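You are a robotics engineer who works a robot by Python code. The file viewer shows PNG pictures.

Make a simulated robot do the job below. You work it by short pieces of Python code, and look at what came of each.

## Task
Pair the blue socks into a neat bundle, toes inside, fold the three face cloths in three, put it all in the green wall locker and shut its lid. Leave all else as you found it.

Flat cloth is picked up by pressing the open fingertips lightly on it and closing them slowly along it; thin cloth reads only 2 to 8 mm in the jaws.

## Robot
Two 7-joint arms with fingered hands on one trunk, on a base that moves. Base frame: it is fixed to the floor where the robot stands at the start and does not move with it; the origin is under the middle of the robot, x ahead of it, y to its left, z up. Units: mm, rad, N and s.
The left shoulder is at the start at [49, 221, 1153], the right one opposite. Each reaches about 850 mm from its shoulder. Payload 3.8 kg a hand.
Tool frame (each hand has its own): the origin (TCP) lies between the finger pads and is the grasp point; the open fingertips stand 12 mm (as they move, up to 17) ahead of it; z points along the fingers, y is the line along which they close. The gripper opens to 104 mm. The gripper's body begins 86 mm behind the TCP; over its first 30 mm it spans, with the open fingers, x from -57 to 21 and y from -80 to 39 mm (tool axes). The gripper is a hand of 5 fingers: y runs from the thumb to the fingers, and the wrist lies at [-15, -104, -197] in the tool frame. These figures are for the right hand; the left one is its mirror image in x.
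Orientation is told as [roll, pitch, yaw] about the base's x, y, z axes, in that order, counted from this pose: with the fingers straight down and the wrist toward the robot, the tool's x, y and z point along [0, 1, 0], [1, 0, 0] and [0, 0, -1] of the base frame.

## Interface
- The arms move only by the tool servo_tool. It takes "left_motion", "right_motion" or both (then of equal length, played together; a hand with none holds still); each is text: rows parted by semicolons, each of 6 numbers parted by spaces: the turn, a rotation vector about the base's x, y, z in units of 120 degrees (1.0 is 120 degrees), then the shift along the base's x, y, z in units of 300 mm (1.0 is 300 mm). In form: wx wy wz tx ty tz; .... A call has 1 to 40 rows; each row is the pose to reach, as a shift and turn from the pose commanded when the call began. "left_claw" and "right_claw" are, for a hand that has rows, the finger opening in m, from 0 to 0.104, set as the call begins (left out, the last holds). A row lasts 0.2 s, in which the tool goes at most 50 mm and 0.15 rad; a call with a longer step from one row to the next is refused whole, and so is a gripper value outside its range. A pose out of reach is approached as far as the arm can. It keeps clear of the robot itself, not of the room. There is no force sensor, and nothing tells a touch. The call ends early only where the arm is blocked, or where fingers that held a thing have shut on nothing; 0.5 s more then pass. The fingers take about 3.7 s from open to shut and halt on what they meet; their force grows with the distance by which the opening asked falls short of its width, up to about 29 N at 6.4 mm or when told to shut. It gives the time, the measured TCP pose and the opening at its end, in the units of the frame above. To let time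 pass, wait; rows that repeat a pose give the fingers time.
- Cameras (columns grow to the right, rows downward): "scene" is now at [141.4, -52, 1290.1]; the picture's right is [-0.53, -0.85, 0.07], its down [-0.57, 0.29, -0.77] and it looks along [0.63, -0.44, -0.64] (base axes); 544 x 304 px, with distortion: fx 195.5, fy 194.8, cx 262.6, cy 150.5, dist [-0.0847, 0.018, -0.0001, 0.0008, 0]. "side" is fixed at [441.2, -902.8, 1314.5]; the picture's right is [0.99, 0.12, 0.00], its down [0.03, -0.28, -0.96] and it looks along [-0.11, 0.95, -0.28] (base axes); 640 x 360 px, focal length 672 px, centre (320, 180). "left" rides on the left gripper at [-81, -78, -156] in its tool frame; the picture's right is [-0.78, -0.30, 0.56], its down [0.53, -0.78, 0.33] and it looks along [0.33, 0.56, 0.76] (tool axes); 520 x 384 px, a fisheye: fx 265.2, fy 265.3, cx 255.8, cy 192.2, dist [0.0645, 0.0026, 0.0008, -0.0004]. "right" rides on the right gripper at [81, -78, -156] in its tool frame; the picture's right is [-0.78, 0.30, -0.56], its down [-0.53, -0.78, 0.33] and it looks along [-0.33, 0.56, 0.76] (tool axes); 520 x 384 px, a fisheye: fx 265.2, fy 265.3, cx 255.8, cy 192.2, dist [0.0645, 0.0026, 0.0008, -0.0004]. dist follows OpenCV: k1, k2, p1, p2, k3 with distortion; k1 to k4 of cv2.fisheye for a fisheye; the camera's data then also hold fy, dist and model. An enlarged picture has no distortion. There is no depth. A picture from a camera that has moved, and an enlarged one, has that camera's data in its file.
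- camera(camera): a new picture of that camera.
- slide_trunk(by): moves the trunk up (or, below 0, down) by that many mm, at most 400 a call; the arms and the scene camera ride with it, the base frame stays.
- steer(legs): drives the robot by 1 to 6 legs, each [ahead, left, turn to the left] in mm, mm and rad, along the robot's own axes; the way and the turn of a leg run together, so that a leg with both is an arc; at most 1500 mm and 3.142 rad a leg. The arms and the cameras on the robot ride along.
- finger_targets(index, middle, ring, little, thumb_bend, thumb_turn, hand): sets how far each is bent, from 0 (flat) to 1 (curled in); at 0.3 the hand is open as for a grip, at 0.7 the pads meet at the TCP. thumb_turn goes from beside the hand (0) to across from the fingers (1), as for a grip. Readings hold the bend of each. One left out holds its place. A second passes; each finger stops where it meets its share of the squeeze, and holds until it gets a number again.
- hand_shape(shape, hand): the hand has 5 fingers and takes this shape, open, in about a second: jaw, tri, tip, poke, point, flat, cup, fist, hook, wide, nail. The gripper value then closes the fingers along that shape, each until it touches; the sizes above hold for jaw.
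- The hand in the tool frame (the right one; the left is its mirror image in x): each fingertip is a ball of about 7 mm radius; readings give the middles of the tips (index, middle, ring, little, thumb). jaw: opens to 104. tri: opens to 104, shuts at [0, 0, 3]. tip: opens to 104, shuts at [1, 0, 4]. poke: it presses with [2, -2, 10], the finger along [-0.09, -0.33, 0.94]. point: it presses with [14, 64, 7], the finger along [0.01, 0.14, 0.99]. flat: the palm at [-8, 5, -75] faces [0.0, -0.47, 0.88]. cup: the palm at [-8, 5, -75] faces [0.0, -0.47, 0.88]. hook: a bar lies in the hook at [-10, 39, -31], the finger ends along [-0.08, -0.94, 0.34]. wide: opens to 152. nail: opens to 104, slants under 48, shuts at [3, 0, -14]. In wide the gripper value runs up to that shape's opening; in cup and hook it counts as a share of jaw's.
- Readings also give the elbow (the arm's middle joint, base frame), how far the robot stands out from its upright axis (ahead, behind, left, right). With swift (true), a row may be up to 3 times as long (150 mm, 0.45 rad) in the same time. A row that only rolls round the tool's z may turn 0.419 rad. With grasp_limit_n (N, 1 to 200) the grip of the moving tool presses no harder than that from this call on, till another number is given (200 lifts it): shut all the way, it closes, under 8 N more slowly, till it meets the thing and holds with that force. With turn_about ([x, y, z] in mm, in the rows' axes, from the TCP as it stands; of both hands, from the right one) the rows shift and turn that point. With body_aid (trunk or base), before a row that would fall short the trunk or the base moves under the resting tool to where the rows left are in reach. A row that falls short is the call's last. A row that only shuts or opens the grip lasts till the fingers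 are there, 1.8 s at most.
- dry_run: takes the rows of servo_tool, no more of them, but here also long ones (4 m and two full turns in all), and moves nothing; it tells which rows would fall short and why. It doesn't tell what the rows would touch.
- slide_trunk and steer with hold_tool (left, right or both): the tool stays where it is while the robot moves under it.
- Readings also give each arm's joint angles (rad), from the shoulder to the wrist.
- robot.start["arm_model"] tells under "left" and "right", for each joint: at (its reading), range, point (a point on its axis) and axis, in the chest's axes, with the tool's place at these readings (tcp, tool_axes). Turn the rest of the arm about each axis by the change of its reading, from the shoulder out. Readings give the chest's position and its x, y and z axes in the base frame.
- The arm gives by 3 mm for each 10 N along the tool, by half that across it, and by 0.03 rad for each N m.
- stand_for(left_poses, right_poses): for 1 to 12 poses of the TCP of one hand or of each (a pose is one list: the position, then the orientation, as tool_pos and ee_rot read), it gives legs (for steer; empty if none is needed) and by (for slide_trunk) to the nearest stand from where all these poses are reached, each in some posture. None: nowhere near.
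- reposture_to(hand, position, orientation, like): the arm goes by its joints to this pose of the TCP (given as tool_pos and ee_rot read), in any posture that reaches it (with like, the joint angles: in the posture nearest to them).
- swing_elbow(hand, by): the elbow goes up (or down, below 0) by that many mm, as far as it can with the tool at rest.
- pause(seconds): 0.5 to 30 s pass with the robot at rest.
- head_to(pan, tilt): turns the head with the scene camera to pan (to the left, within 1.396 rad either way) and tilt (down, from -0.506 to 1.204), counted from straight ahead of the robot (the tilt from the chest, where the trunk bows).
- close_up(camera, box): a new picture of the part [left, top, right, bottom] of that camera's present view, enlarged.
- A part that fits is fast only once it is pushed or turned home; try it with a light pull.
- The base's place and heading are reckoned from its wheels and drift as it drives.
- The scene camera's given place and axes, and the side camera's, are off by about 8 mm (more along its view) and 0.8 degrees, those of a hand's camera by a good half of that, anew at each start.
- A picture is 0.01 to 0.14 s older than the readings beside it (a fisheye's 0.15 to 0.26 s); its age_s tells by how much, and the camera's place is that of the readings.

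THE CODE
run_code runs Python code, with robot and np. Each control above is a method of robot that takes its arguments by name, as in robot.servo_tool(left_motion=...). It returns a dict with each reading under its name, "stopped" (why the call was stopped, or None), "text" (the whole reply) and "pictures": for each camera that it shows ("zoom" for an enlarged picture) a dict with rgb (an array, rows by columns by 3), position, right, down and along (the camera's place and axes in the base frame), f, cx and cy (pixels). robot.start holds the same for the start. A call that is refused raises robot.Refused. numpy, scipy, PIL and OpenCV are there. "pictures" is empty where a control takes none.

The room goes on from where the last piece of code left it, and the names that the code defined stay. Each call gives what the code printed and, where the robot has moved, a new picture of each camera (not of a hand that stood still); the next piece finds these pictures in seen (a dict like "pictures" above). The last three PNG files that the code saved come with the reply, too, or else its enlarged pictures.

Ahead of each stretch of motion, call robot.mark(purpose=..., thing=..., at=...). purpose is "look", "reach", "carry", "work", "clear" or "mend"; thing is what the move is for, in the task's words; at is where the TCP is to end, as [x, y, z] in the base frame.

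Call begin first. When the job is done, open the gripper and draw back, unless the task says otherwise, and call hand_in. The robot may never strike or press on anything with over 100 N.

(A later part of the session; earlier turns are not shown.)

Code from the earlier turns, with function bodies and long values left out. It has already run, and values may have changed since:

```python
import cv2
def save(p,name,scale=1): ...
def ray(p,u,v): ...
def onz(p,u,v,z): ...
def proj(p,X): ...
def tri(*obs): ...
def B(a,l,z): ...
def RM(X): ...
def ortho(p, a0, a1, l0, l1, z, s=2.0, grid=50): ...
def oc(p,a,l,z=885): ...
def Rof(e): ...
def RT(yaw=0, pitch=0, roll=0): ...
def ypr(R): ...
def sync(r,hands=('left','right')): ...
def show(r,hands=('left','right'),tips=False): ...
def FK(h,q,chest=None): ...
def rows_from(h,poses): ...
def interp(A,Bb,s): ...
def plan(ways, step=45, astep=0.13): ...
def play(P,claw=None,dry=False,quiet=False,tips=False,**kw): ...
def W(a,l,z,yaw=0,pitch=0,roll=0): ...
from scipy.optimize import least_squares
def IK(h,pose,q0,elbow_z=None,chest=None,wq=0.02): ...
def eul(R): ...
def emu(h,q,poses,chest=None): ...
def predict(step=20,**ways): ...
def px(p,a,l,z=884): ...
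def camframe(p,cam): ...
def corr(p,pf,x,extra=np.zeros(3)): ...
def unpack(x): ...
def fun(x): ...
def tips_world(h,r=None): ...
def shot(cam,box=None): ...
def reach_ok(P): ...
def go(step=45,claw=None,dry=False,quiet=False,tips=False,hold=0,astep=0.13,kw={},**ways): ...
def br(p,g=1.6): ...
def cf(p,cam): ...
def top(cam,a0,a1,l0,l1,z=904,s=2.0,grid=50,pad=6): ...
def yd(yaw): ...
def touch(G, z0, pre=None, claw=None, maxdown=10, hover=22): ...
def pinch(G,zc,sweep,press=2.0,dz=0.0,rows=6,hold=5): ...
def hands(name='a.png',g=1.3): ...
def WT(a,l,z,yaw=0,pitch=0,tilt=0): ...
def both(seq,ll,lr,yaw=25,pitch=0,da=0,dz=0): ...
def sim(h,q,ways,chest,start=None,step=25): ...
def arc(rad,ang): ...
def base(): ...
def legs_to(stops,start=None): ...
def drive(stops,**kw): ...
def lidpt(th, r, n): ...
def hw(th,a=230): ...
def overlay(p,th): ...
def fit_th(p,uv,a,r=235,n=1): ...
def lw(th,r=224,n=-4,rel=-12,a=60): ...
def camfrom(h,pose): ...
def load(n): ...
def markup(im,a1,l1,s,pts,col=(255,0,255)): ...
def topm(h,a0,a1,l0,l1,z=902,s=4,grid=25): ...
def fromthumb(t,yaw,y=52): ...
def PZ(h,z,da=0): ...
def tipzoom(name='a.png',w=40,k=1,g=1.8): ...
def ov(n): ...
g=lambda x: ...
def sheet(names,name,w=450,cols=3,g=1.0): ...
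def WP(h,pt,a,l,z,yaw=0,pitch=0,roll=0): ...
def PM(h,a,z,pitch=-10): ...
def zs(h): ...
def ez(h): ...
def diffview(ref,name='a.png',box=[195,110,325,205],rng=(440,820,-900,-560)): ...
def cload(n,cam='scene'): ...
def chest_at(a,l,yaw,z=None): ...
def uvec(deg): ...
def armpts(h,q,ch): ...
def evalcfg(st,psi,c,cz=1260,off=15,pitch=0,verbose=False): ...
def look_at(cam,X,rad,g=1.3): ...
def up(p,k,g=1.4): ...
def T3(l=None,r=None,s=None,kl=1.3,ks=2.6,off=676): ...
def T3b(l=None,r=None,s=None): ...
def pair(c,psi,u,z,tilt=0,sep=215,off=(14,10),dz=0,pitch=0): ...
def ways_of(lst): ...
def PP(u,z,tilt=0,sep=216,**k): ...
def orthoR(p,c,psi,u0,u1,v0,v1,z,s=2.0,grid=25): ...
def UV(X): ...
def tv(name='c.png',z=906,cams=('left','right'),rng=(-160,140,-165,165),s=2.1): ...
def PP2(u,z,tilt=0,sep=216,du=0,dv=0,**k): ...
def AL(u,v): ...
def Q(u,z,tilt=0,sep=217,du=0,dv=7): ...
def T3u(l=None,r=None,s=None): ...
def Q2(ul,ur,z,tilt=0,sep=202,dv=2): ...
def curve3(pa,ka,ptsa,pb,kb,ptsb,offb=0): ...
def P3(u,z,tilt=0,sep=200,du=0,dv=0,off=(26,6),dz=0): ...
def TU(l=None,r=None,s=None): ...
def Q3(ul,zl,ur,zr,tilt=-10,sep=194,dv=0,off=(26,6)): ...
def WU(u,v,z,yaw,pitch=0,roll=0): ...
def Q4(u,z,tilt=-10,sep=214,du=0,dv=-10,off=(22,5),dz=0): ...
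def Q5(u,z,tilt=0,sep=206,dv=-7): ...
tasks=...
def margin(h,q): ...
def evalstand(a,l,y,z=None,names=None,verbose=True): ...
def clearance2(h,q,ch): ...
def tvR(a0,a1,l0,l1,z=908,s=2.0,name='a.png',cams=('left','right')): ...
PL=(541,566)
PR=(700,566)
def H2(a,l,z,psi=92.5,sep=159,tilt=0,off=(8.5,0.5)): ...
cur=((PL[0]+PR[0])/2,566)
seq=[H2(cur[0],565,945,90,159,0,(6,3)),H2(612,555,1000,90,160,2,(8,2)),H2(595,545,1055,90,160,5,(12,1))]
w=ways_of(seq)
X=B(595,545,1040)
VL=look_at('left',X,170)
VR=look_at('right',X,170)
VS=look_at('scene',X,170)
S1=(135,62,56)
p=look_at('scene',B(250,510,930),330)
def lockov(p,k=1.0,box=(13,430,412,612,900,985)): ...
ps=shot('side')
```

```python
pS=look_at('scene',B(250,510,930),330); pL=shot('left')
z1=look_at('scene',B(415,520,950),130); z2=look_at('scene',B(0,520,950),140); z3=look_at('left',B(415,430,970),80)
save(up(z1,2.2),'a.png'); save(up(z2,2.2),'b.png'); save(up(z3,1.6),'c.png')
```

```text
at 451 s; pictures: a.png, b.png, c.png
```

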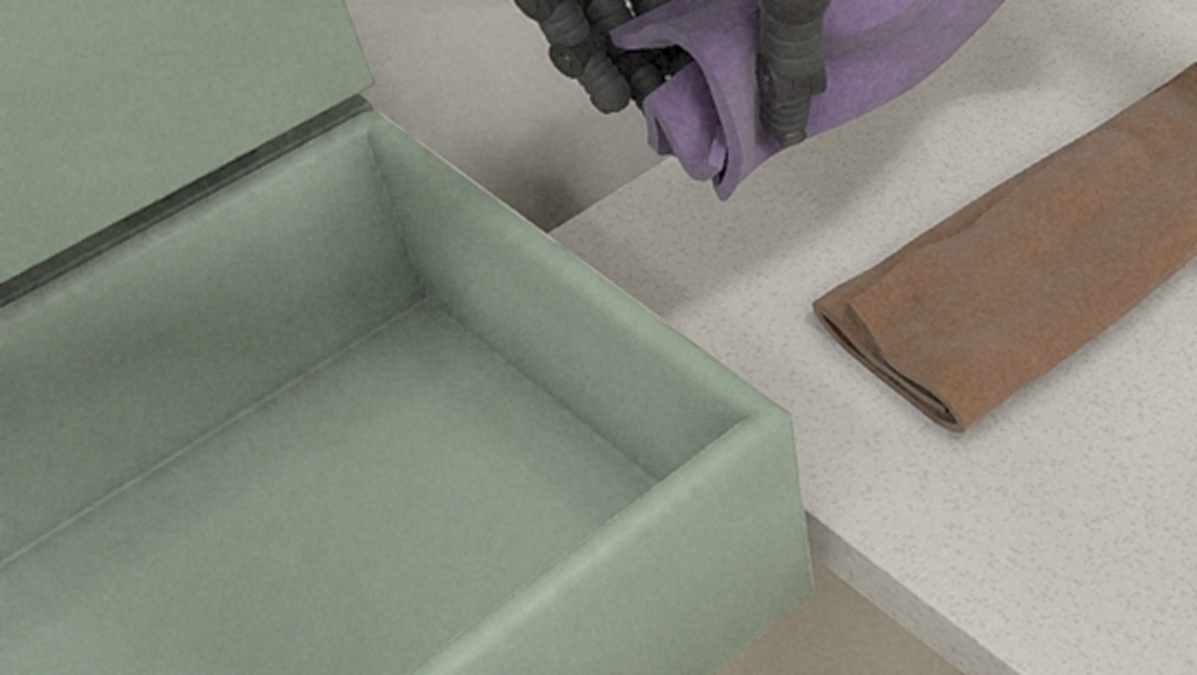

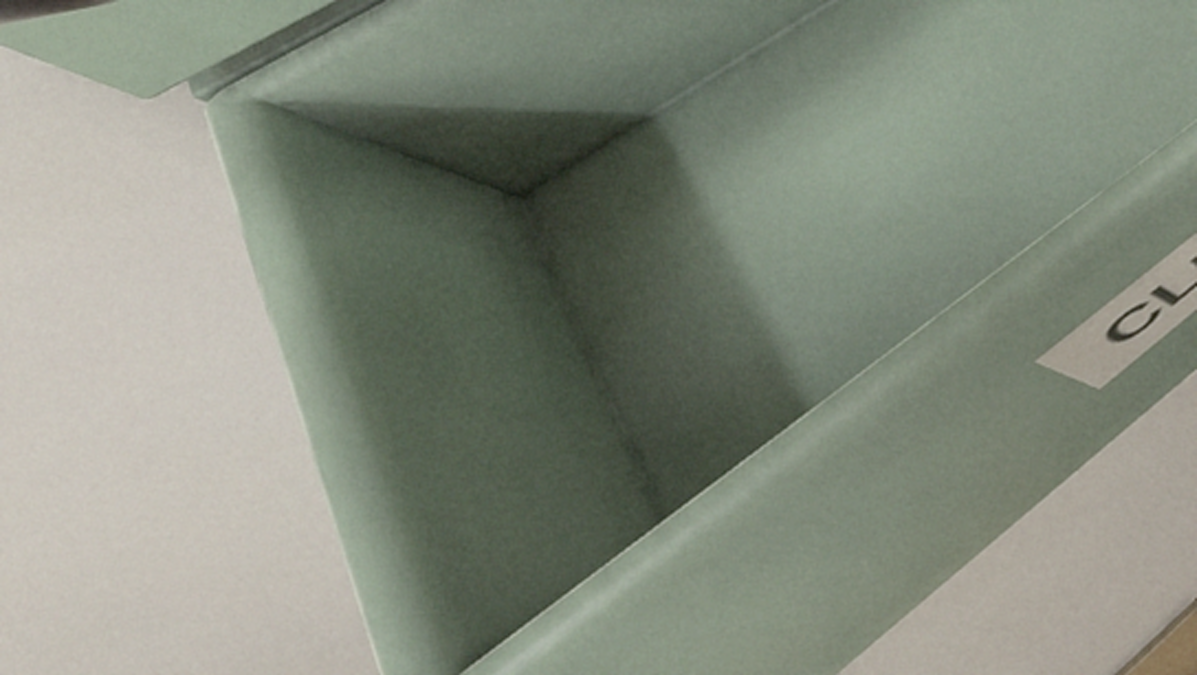

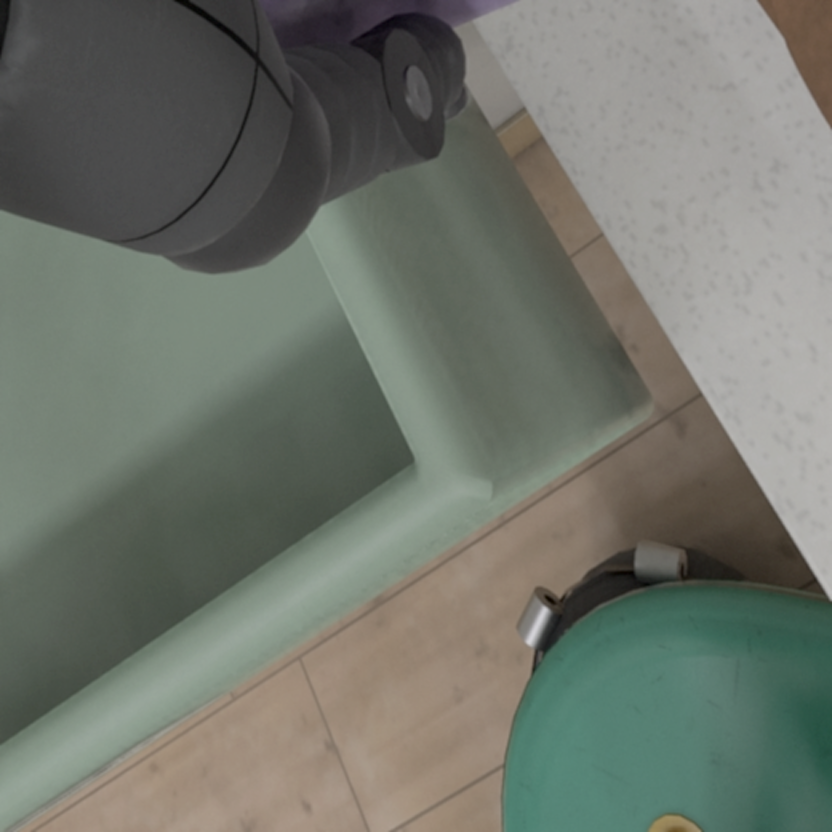

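```python
X,e=tri((z1,752/2.2,415/2.2),(z3,415/1.6,463/1.6)); print('FR rim',RM(X).round(1),e)
X,e=tri((z1,790/2.2,414/2.2),(z3,492/1.6,495/1.6)); print('FR outer top',RM(X).round(1),e)
X,e=tri((z1,813/2.2,585/2.2),(z3,655/1.6,408/1.6)); print('FR outer bottom',RM(X).round(1),e)
obsL=[(z1,2.2,(752,415),(1,0,1)),(z3,1.6,(415,463),(1,0,1)),(z1,2.2,(368,125),(1,1,1)),(z1,2.2,(425,298),(1,1,0)),(z2,2.2,(255,100),(0,1,1)),(z2,2.2,(524,194),(0,1,0))]
def boxpt(x,c):
    a0,a1,l0,l1,z0,z1_,th=x; a=(a0,a1)[c[0]]; l=(l0,l1)[c[1]]; d=np.array([a-210,l-512]); R2=np.array([[np.cos(th),-np.sin(th)],[np.sin(th),np.cos(th)]]); d=R2@d
    return B(210+d[0],512+d[1],(z0,z1_)[c[2]])
def res(x): return np.concatenate([(proj(p_,boxpt(x,c)[None])[0]*k-np.array(uv))/ (p_['f']*k)*600 for p_,k,uv,c in obsL]+[[0.5*(x[5]-985),100*x[6]]])
s=least_squares(res,[0,417,415,615,900,985,0]); print(s.x.round(3),s.fun.round(1))
```

```text
FR rim [420.3 418.8 985.1] [1.3, 1.3]
FR outer top [430.  409.1 984.2] [0.2, 0.2]
FR outer bottom [429.9 408.5 887. ] [0.1, 0.1]
[-6.31000e+00  4.19232e+02  4.17088e+02  6.28370e+02  8.95514e+02
  9.86094e+02  1.20000e-02] [-2.1 -1.8  1.3  0.4 -1.2  1.6  1.2  0.6  0.7 -2.3 -1.3  1.9  0.5  1.2]
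at 451 s; pictures: none, as the robot has not moved
```

```python
def H3(a,l,z,tilt=5,psi=90.7,sep=160,off=(12,1)): return pair((a,l),psi,0,z,tilt,sep,off)
seq=[H3(450,503,1055,5,92),H3(330,519,1048,6,91),H3(276,523,1025,6),H3(268,523,985,5),H3(268,523,945,3)]
w=ways_of(seq); predict(**w)
d=go(dry=True,step=35,**w)
```

```text
left end q [ 1.2   1.14 -1.52  2.26  0.63 -1.43  1.63] elbow [-171.  458. 1201.] min z 1201.0 l range 454.0 494.0 max q2 1.16 q6 -1.73 q4 2.29
right end q [ 1.63  0.27 -1.91  1.53  1.12 -0.8   0.89] elbow [ 533.  168. 1254.] min z 1254.0 l range 78.0 168.0 max q2 0.65 q6 -0.98 q4 1.54
14 rows: every row is in reach
at 451 s; pictures: scene, side
```

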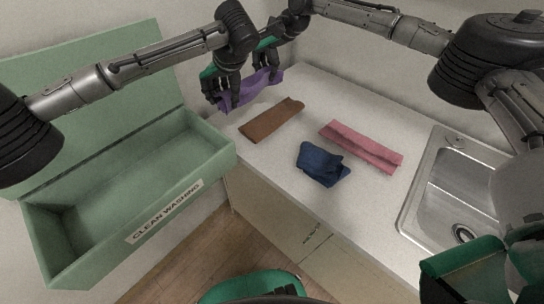

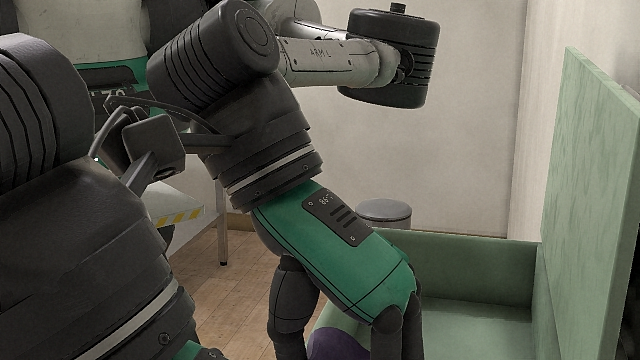

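```python
r=go(step=[40,38,28,20,16],tips=True,**w)
X=B(270,523,925)
VL=look_at('left',X,190); VR=look_at('right',X,190); VS=look_at('scene',X,220)
save(np.hstack([up(VL,1.3),up(VR,1.3)]),'b.png'); save(up(VS,2.2),'c.png')
```

```text
t 455.1 stopped None
  left [188.1 522.4 945. ] ypr [78.6  3.1 -0.7] err [0.1 0.4 0. ] w 16.6 elbow [-172.  458. 1200.] q [ 1.18  1.14 -1.49  2.26  0.63 -1.43  1.62]
    tips [[-6.2, 15.9, 3.6], [11.3, 13.6, 4.3], [27.7, 9.5, -0.7], [42.5, 12.1, -11.8], [-0.3, -16.9, 3.2]] [0.63, 0.65, 0.68, 0.68, 0.64, 1.0]
  right [348.6 524.  944.8] ypr [91.8  3.1 -0.1] err [ 0.6  0.  -0.2] w 20.0 elbow [ 534.  166. 1251.] q [ 1.61  0.28 -1.89  1.53  1.11 -0.81  0.88]
    tips [[6.0, 14.2, 3.5], [-11.2, 16.5, 4.0], [-28.6, 11.0, 0.5], [-42.7, 12.2, -11.7], [0.3, -18.7, 2.8]] [0.65, 0.62, 0.67, 0.68, 0.62, 1.0]
at 455 s; pictures: scene, right, left, side, b.png, c.png
```

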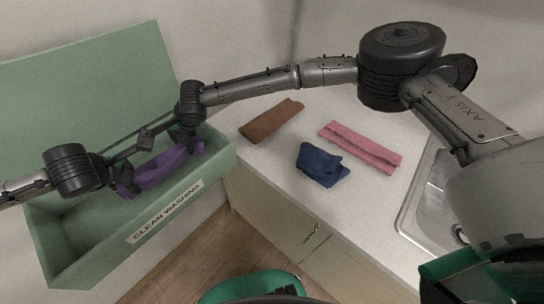

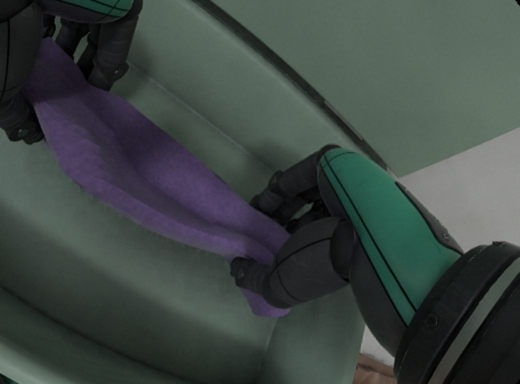

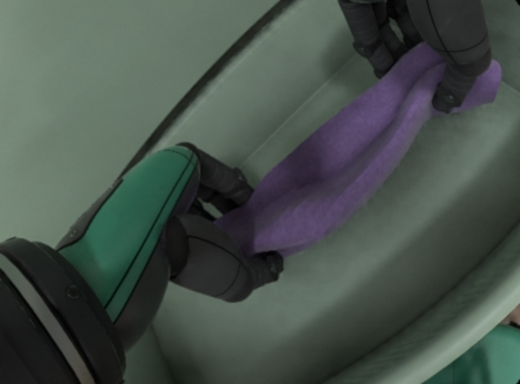

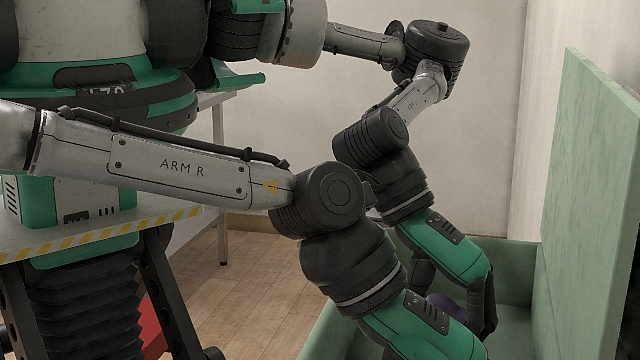

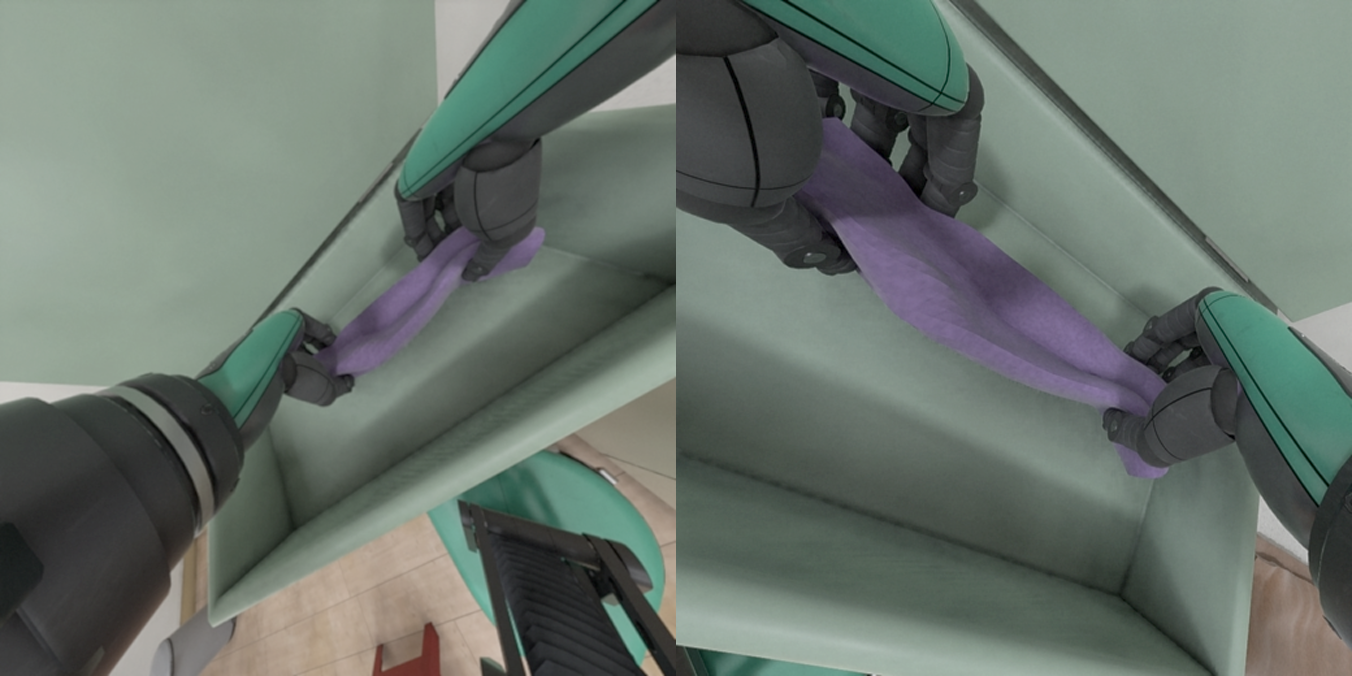

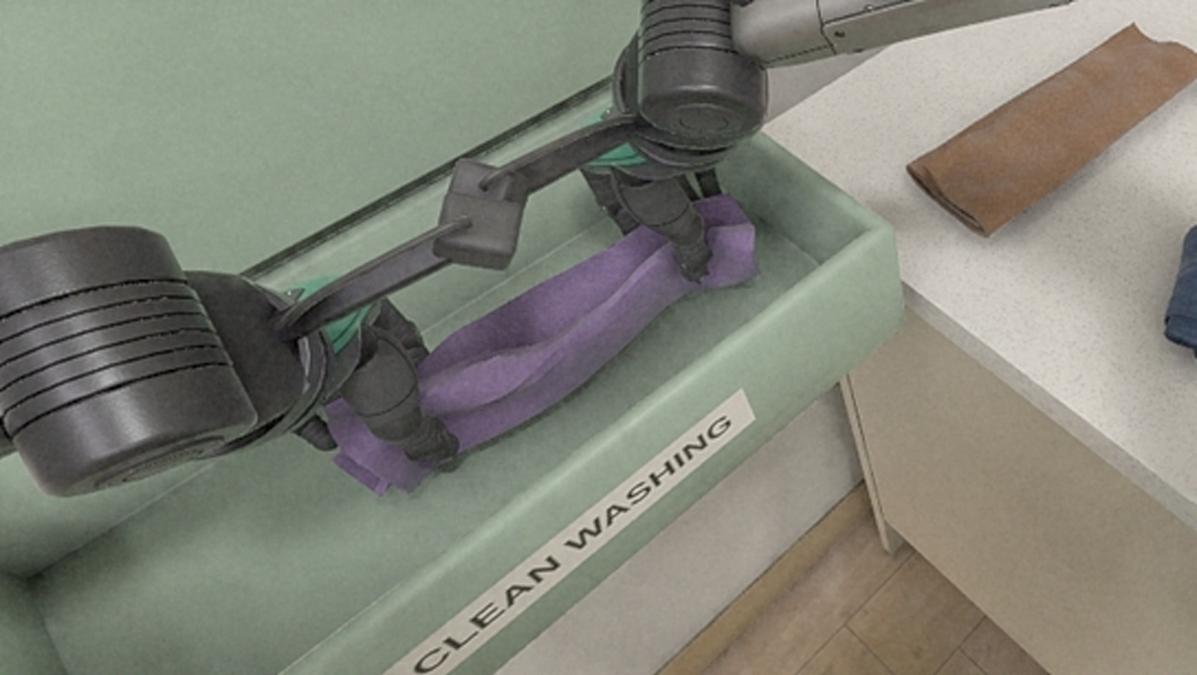

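```python
OFF=(17,9)
seq=[H3(268,523,931,2,off=(15,6)),H3(268,523,921,0,off=OFF)]
w=ways_of(seq)
r=go(step=[8,5],quiet=True,**w); show(r)
robot.mark(purpose='clear',thing='purple face cloth (let go in the locker)',at=list(B(348,523,1000)))
seq=[H3(268,523,922,0,off=OFF),H3(268,523,926,0,off=OFF),H3(268,523,934,0,off=OFF)]
r=go(step=[0.25,0.7,2],claw=100,tips=True,**ways_of(seq))
X=B(270,523,915)
VL=look_at('left',X,190); VR=look_at('right',X,190); VS=look_at('scene',X,200)
save(np.hstack([up(VL,1.3),up(VR,1.3)]),'b.png'); save(up(VS,2.2),'c.png')
```

```text
t 456.5 stopped None
  left [188.  522.1 921.4] ypr [73.7  0.   0.1] err [-0.   0.1  0.4] w 16.6 elbow [-175.  455. 1195.] q [ 1.16  1.14 -1.57  2.26  0.49 -1.35  1.6 ]
  right [348.  523.4 921.8] ypr [99.8  0.   0. ] err [-0.  -0.6  0.8] w 20.0 elbow [ 539.  161. 1240.] q [ 1.58  0.3  -1.94  1.52  1.09 -0.66  0.76]
t 460.7 stopped None
  left [188.7 522.4 933.8] ypr [73.7  0.   0. ] err [ 0.7  0.3 -0.2] w 96.2 elbow [-176.  455. 1198.] q [ 1.17  1.15 -1.55  2.27  0.52 -1.37  1.59]
    tips [[-5.9, 56.8, 3.5], [11.2, 57.1, 4.1], [26.5, 58.1, 0.0], [43.2, 56.0, -17.2], [-0.3, -58.2, 2.7]] [0.31, 0.32, 0.31, 0.31, 0.34, 0.97]
  right [348.4 524.4 934.4] ypr [99.8  0.   0. ] err [0.4 0.4 0.4] w 98.0 elbow [ 541.  159. 1246.] q [ 1.6   0.31 -1.92  1.54  1.12 -0.68  0.74]
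    tips [[6.2, 57.7, 2.8], [-11.6, 57.5, 4.8], [-27.9, 56.7, 0.4], [-43.0, 52.0, -16.3], [0.4, -56.8, 2.1]] [0.31, 0.32, 0.32, 0.35, 0.31, 0.97]
at 461 s; pictures: scene, right, left, side, b.png, c.png
```

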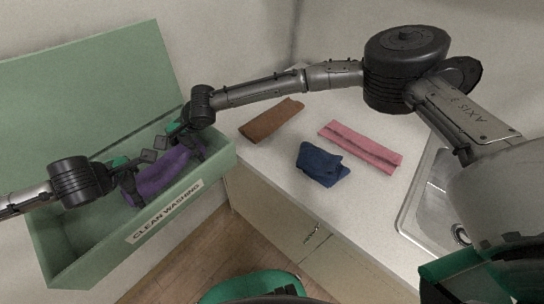

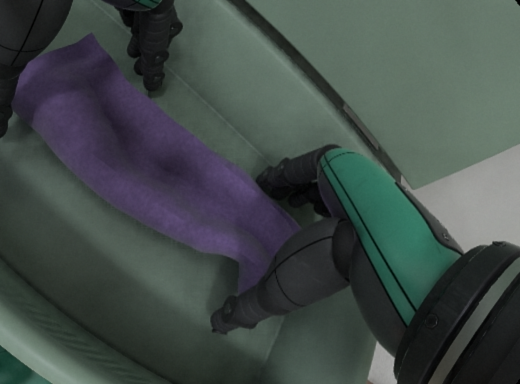

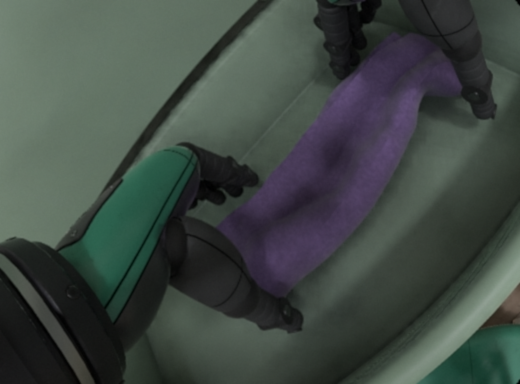

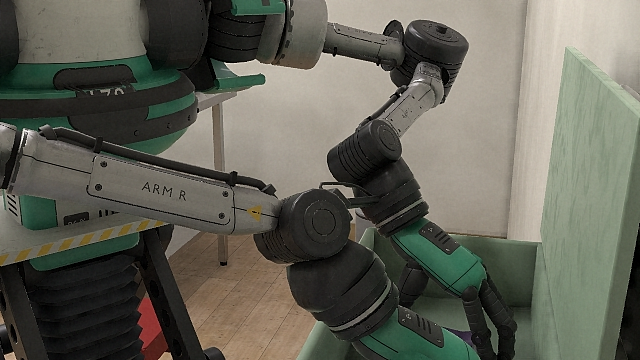

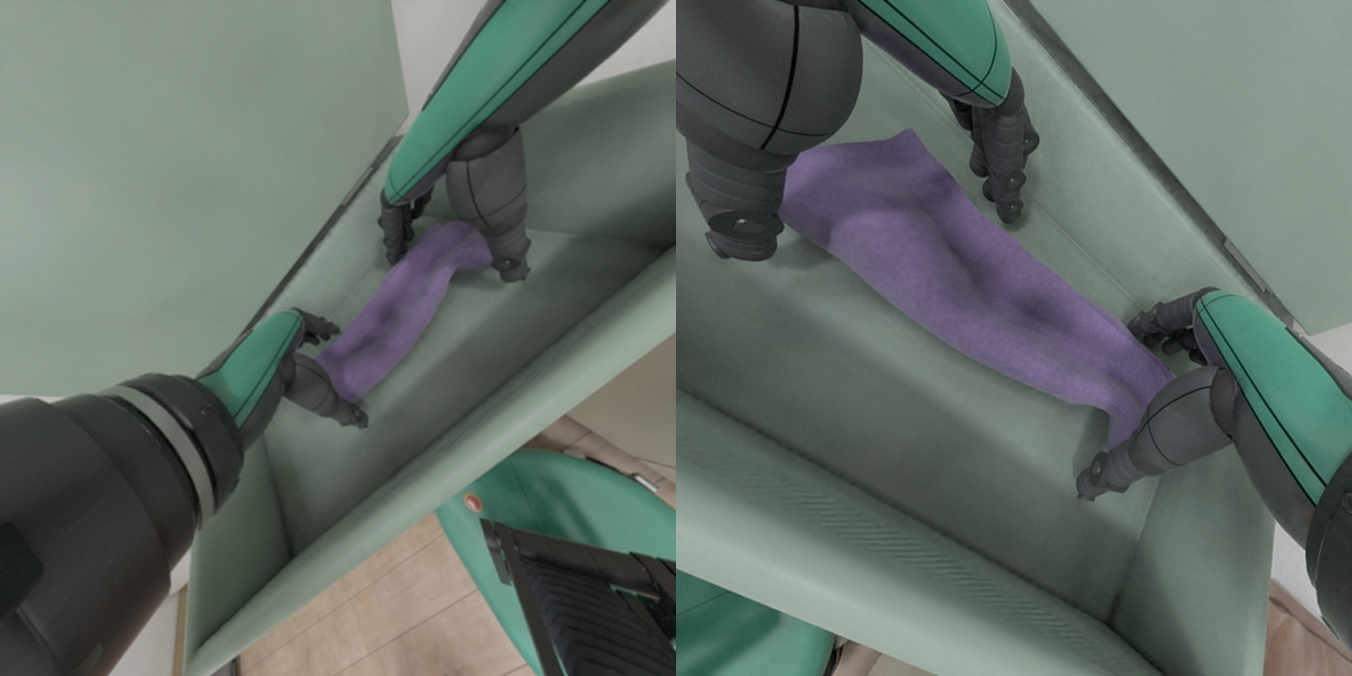

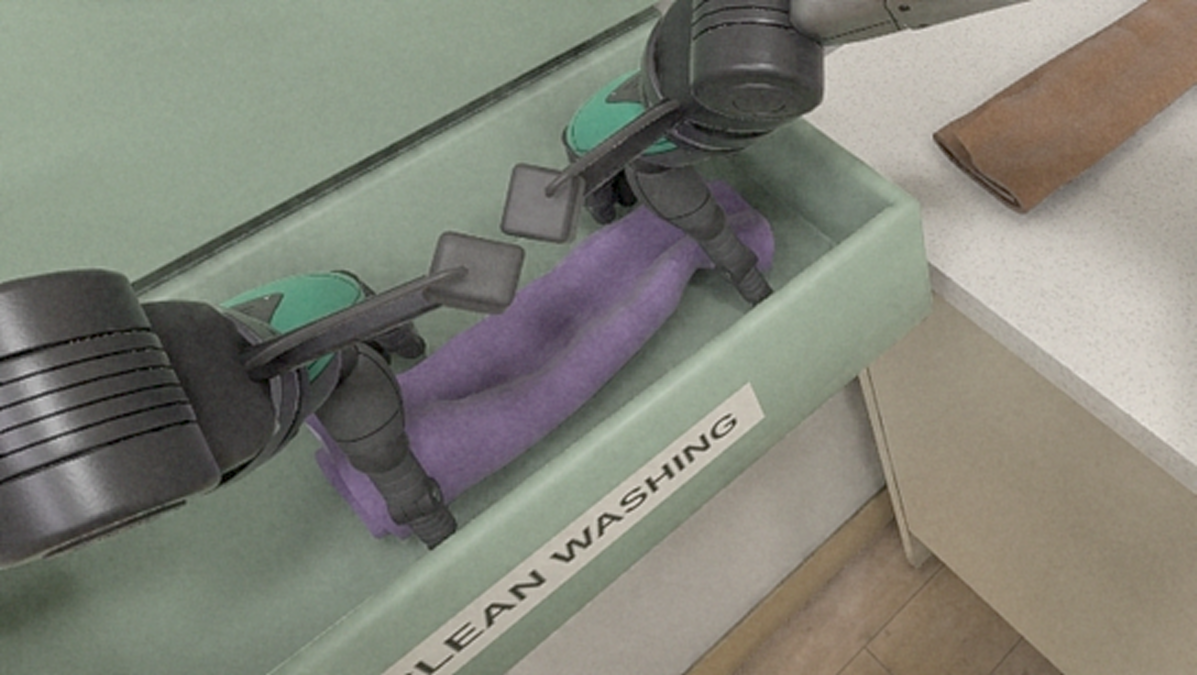

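```python
r=go(step=22,**ways_of([H3(268,523,995,2,off=OFF)]))
X=B(275,523,915)
VL=look_at('left',X,170); VR=look_at('right',X,170); VS=look_at('scene',X,180)
save(np.hstack([up(VL,1.3),up(VR,1.3)]),'b.png'); save(up(VS,2.2),'c.png')
tvR(110,440,410,640,912,2.2,'a.png')
```

```text
t 461.7 stopped None
  left [187.7 521.6 994.9] ypr [73.8  1.9 -0.6] err [-0.4 -0.4 -0.1] w 96.2 elbow [-184.  455. 1218.] q [ 1.26  1.19 -1.43  2.33  0.74 -1.45  1.5 ]
  right [348.  522.8 995.3] ypr [99.8  2.   0.2] err [ 0.  -1.2  0.3] w 98.0 elbow [ 544.  156. 1274.] q [ 1.69  0.33 -1.84  1.58  1.28 -0.8   0.65]
at 462 s; pictures: scene, right, left, side, b.png, c.png, a.png
```

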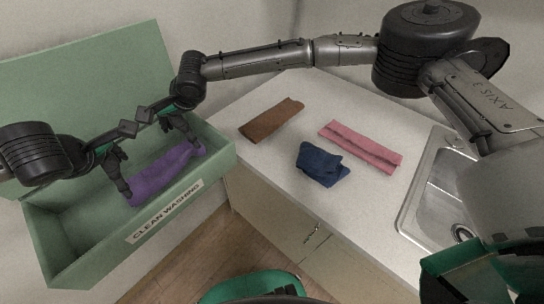

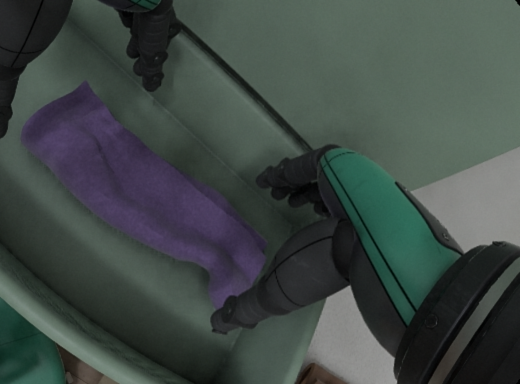

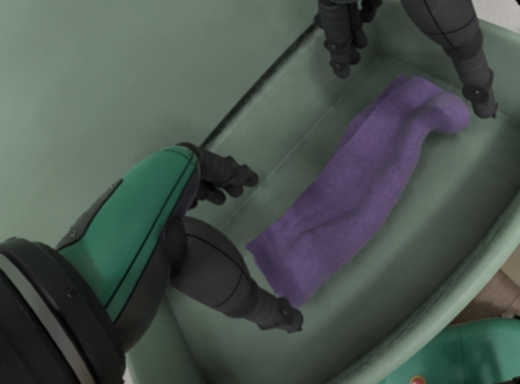

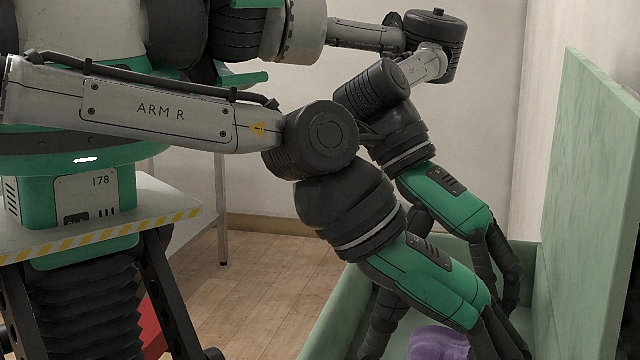

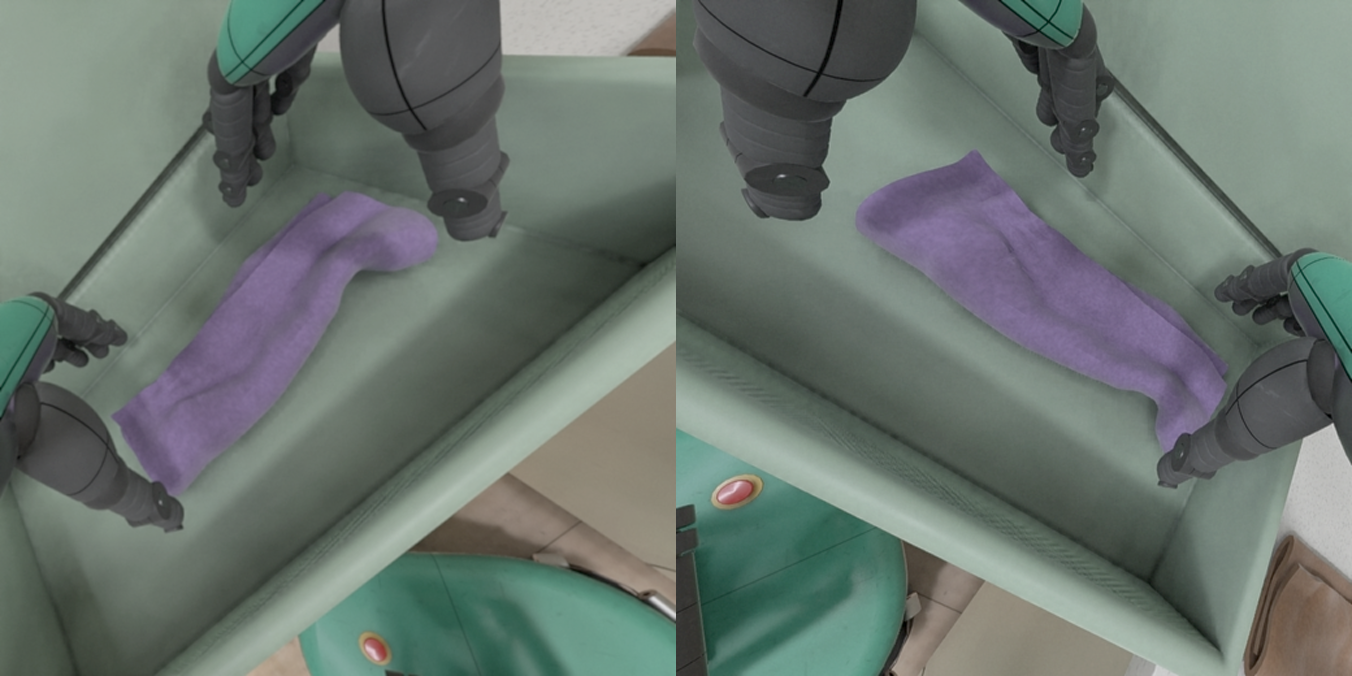

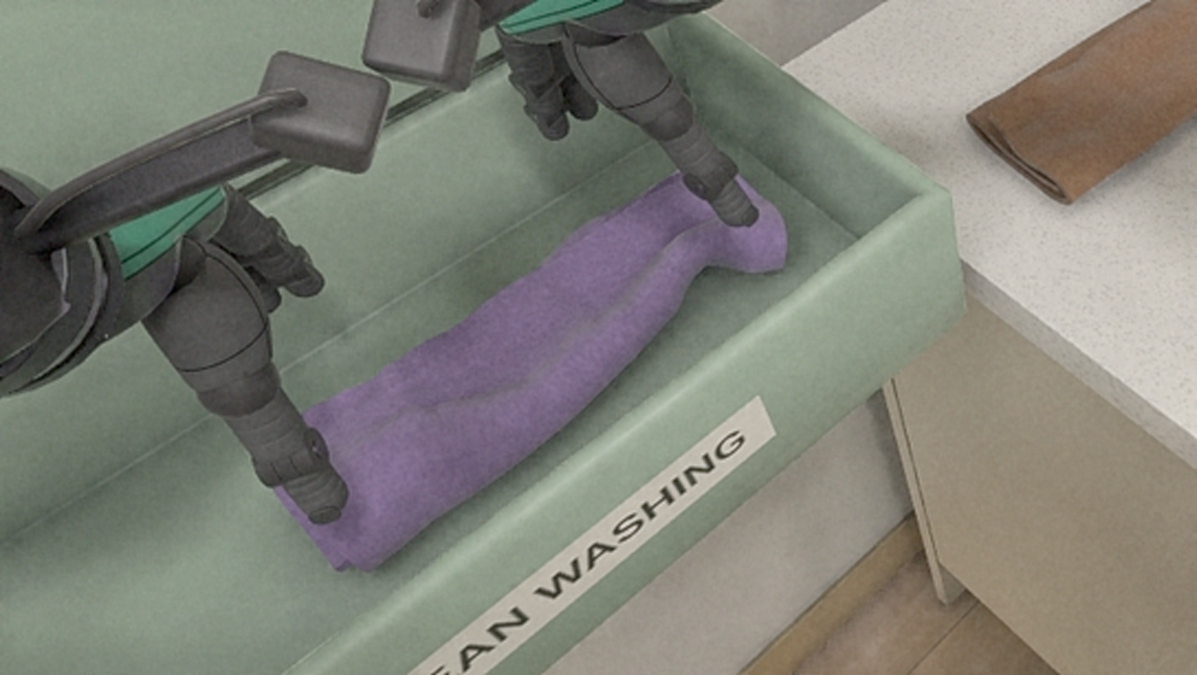

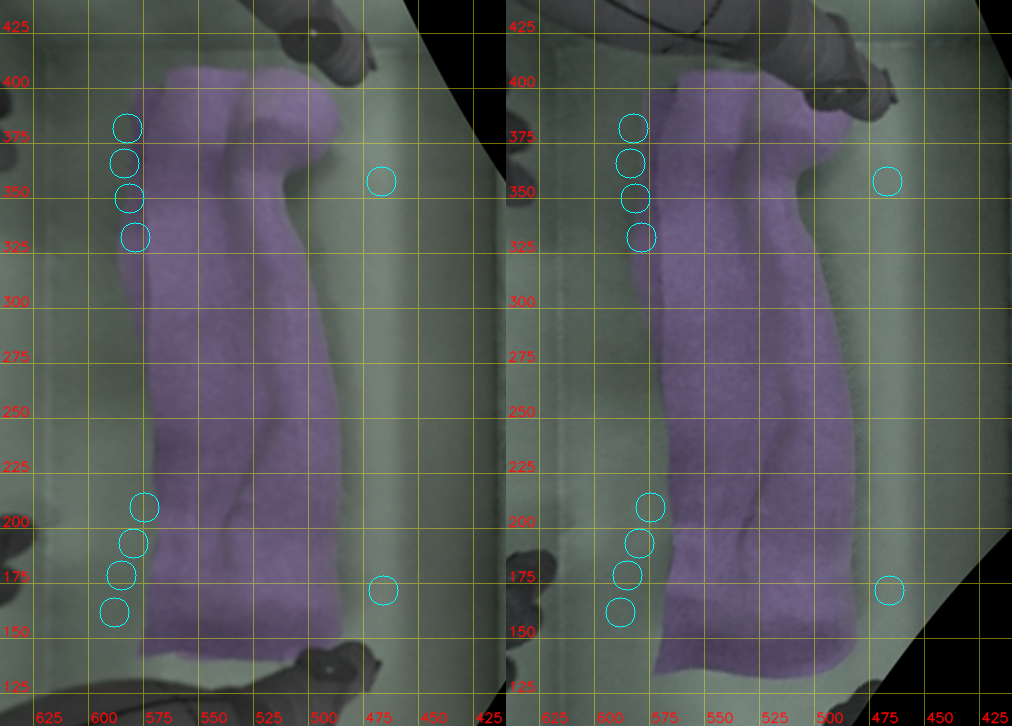

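```python
yw=98; c=np.array([353,520])+yd(yw)*24
robot.mark(purpose='work',thing='purple face cloth (smooth the dent)',at=list(B(c[0],c[1],932)))
r=go(right=[W(349,535,985,yw,0),W(*c,965,yw,0),W(*c,945,yw,0),W(*c,932,yw,0)],step=[4,5,8,5],claw={'right':34},tips=True)
X=B(350,530,915)
VL=look_at('left',X,90); VR=look_at('right',X,90)
save(np.hstack([up(VL,1.3),up(VR,1.3)]),'b.png')
```

```text
t 465.1 stopped None
  right [350.2 543.5 932.3] ypr [97.9  0.   0.1] err [ 0.5 -0.3  0.3] w 33.7 elbow [ 531.  170. 1239.] q [ 1.58  0.26 -1.9   1.45  1.14 -0.68  0.73]
    tips [[5.9, 24.1, 4.2], [-10.4, 23.7, 4.5], [-26.9, 25.2, 1.4], [-43.9, 27.0, -11.9], [0.2, -24.9, 3.3]] [0.57, 0.57, 0.57, 0.57, 0.57, 1.0]
at 465 s; pictures: scene, right, side, b.png
```

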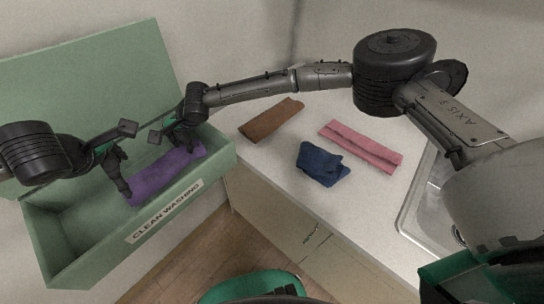

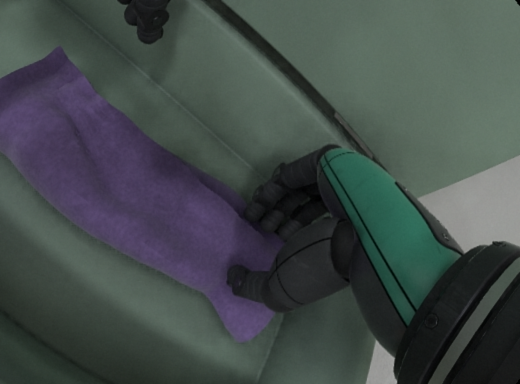

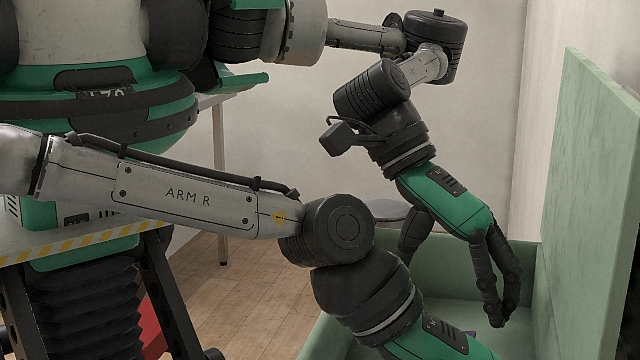

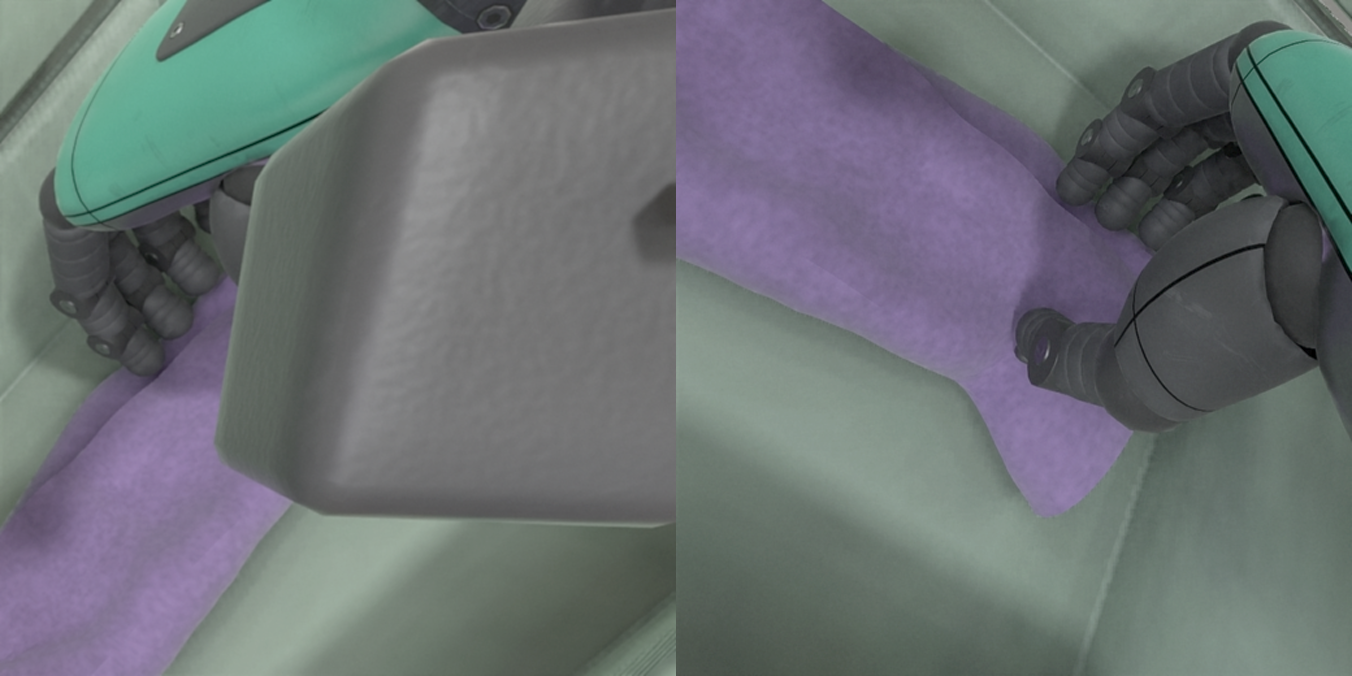

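```python
c2=c-yd(yw)*8
r=go(right=[W(*c2,930,yw,0),W(*(c2-yd(yw)*2),938,yw,0),W(349,526,965,99,1),W(348,523,1000,100,2)],step=[2.2,4,14,20],claw={'right':50},tips=True)
X=B(275,523,915)
VL=look_at('left',X,170); VR=look_at('right',X,170); VS=look_at('scene',X,180)
save(np.hstack([up(VL,1.3),up(VR,1.3)]),'b.png'); save(up(VS,2.2),'c.png')
tvR(110,440,410,640,912,2.2,'a.png')
```

```text
t 468.0 stopped None
  right [348.3 522.6 999.8] ypr [ 1.002e+02  2.000e+00 -1.000e-01] err [ 0.3 -0.4 -0.2] w 48.5 elbow [ 545.  155. 1281.] q [ 1.72  0.33 -1.86  1.59  1.31 -0.79  0.64]
    tips [[5.8, 32.6, 3.5], [-11.5, 31.8, 4.0], [-26.8, 33.1, -0.3], [-41.9, 33.9, -12.2], [0.2, -33.1, 3.3]] [0.51, 0.51, 0.51, 0.51, 0.51, 1.0]
at 468 s; pictures: scene, right, side, b.png, c.png, a.png
```

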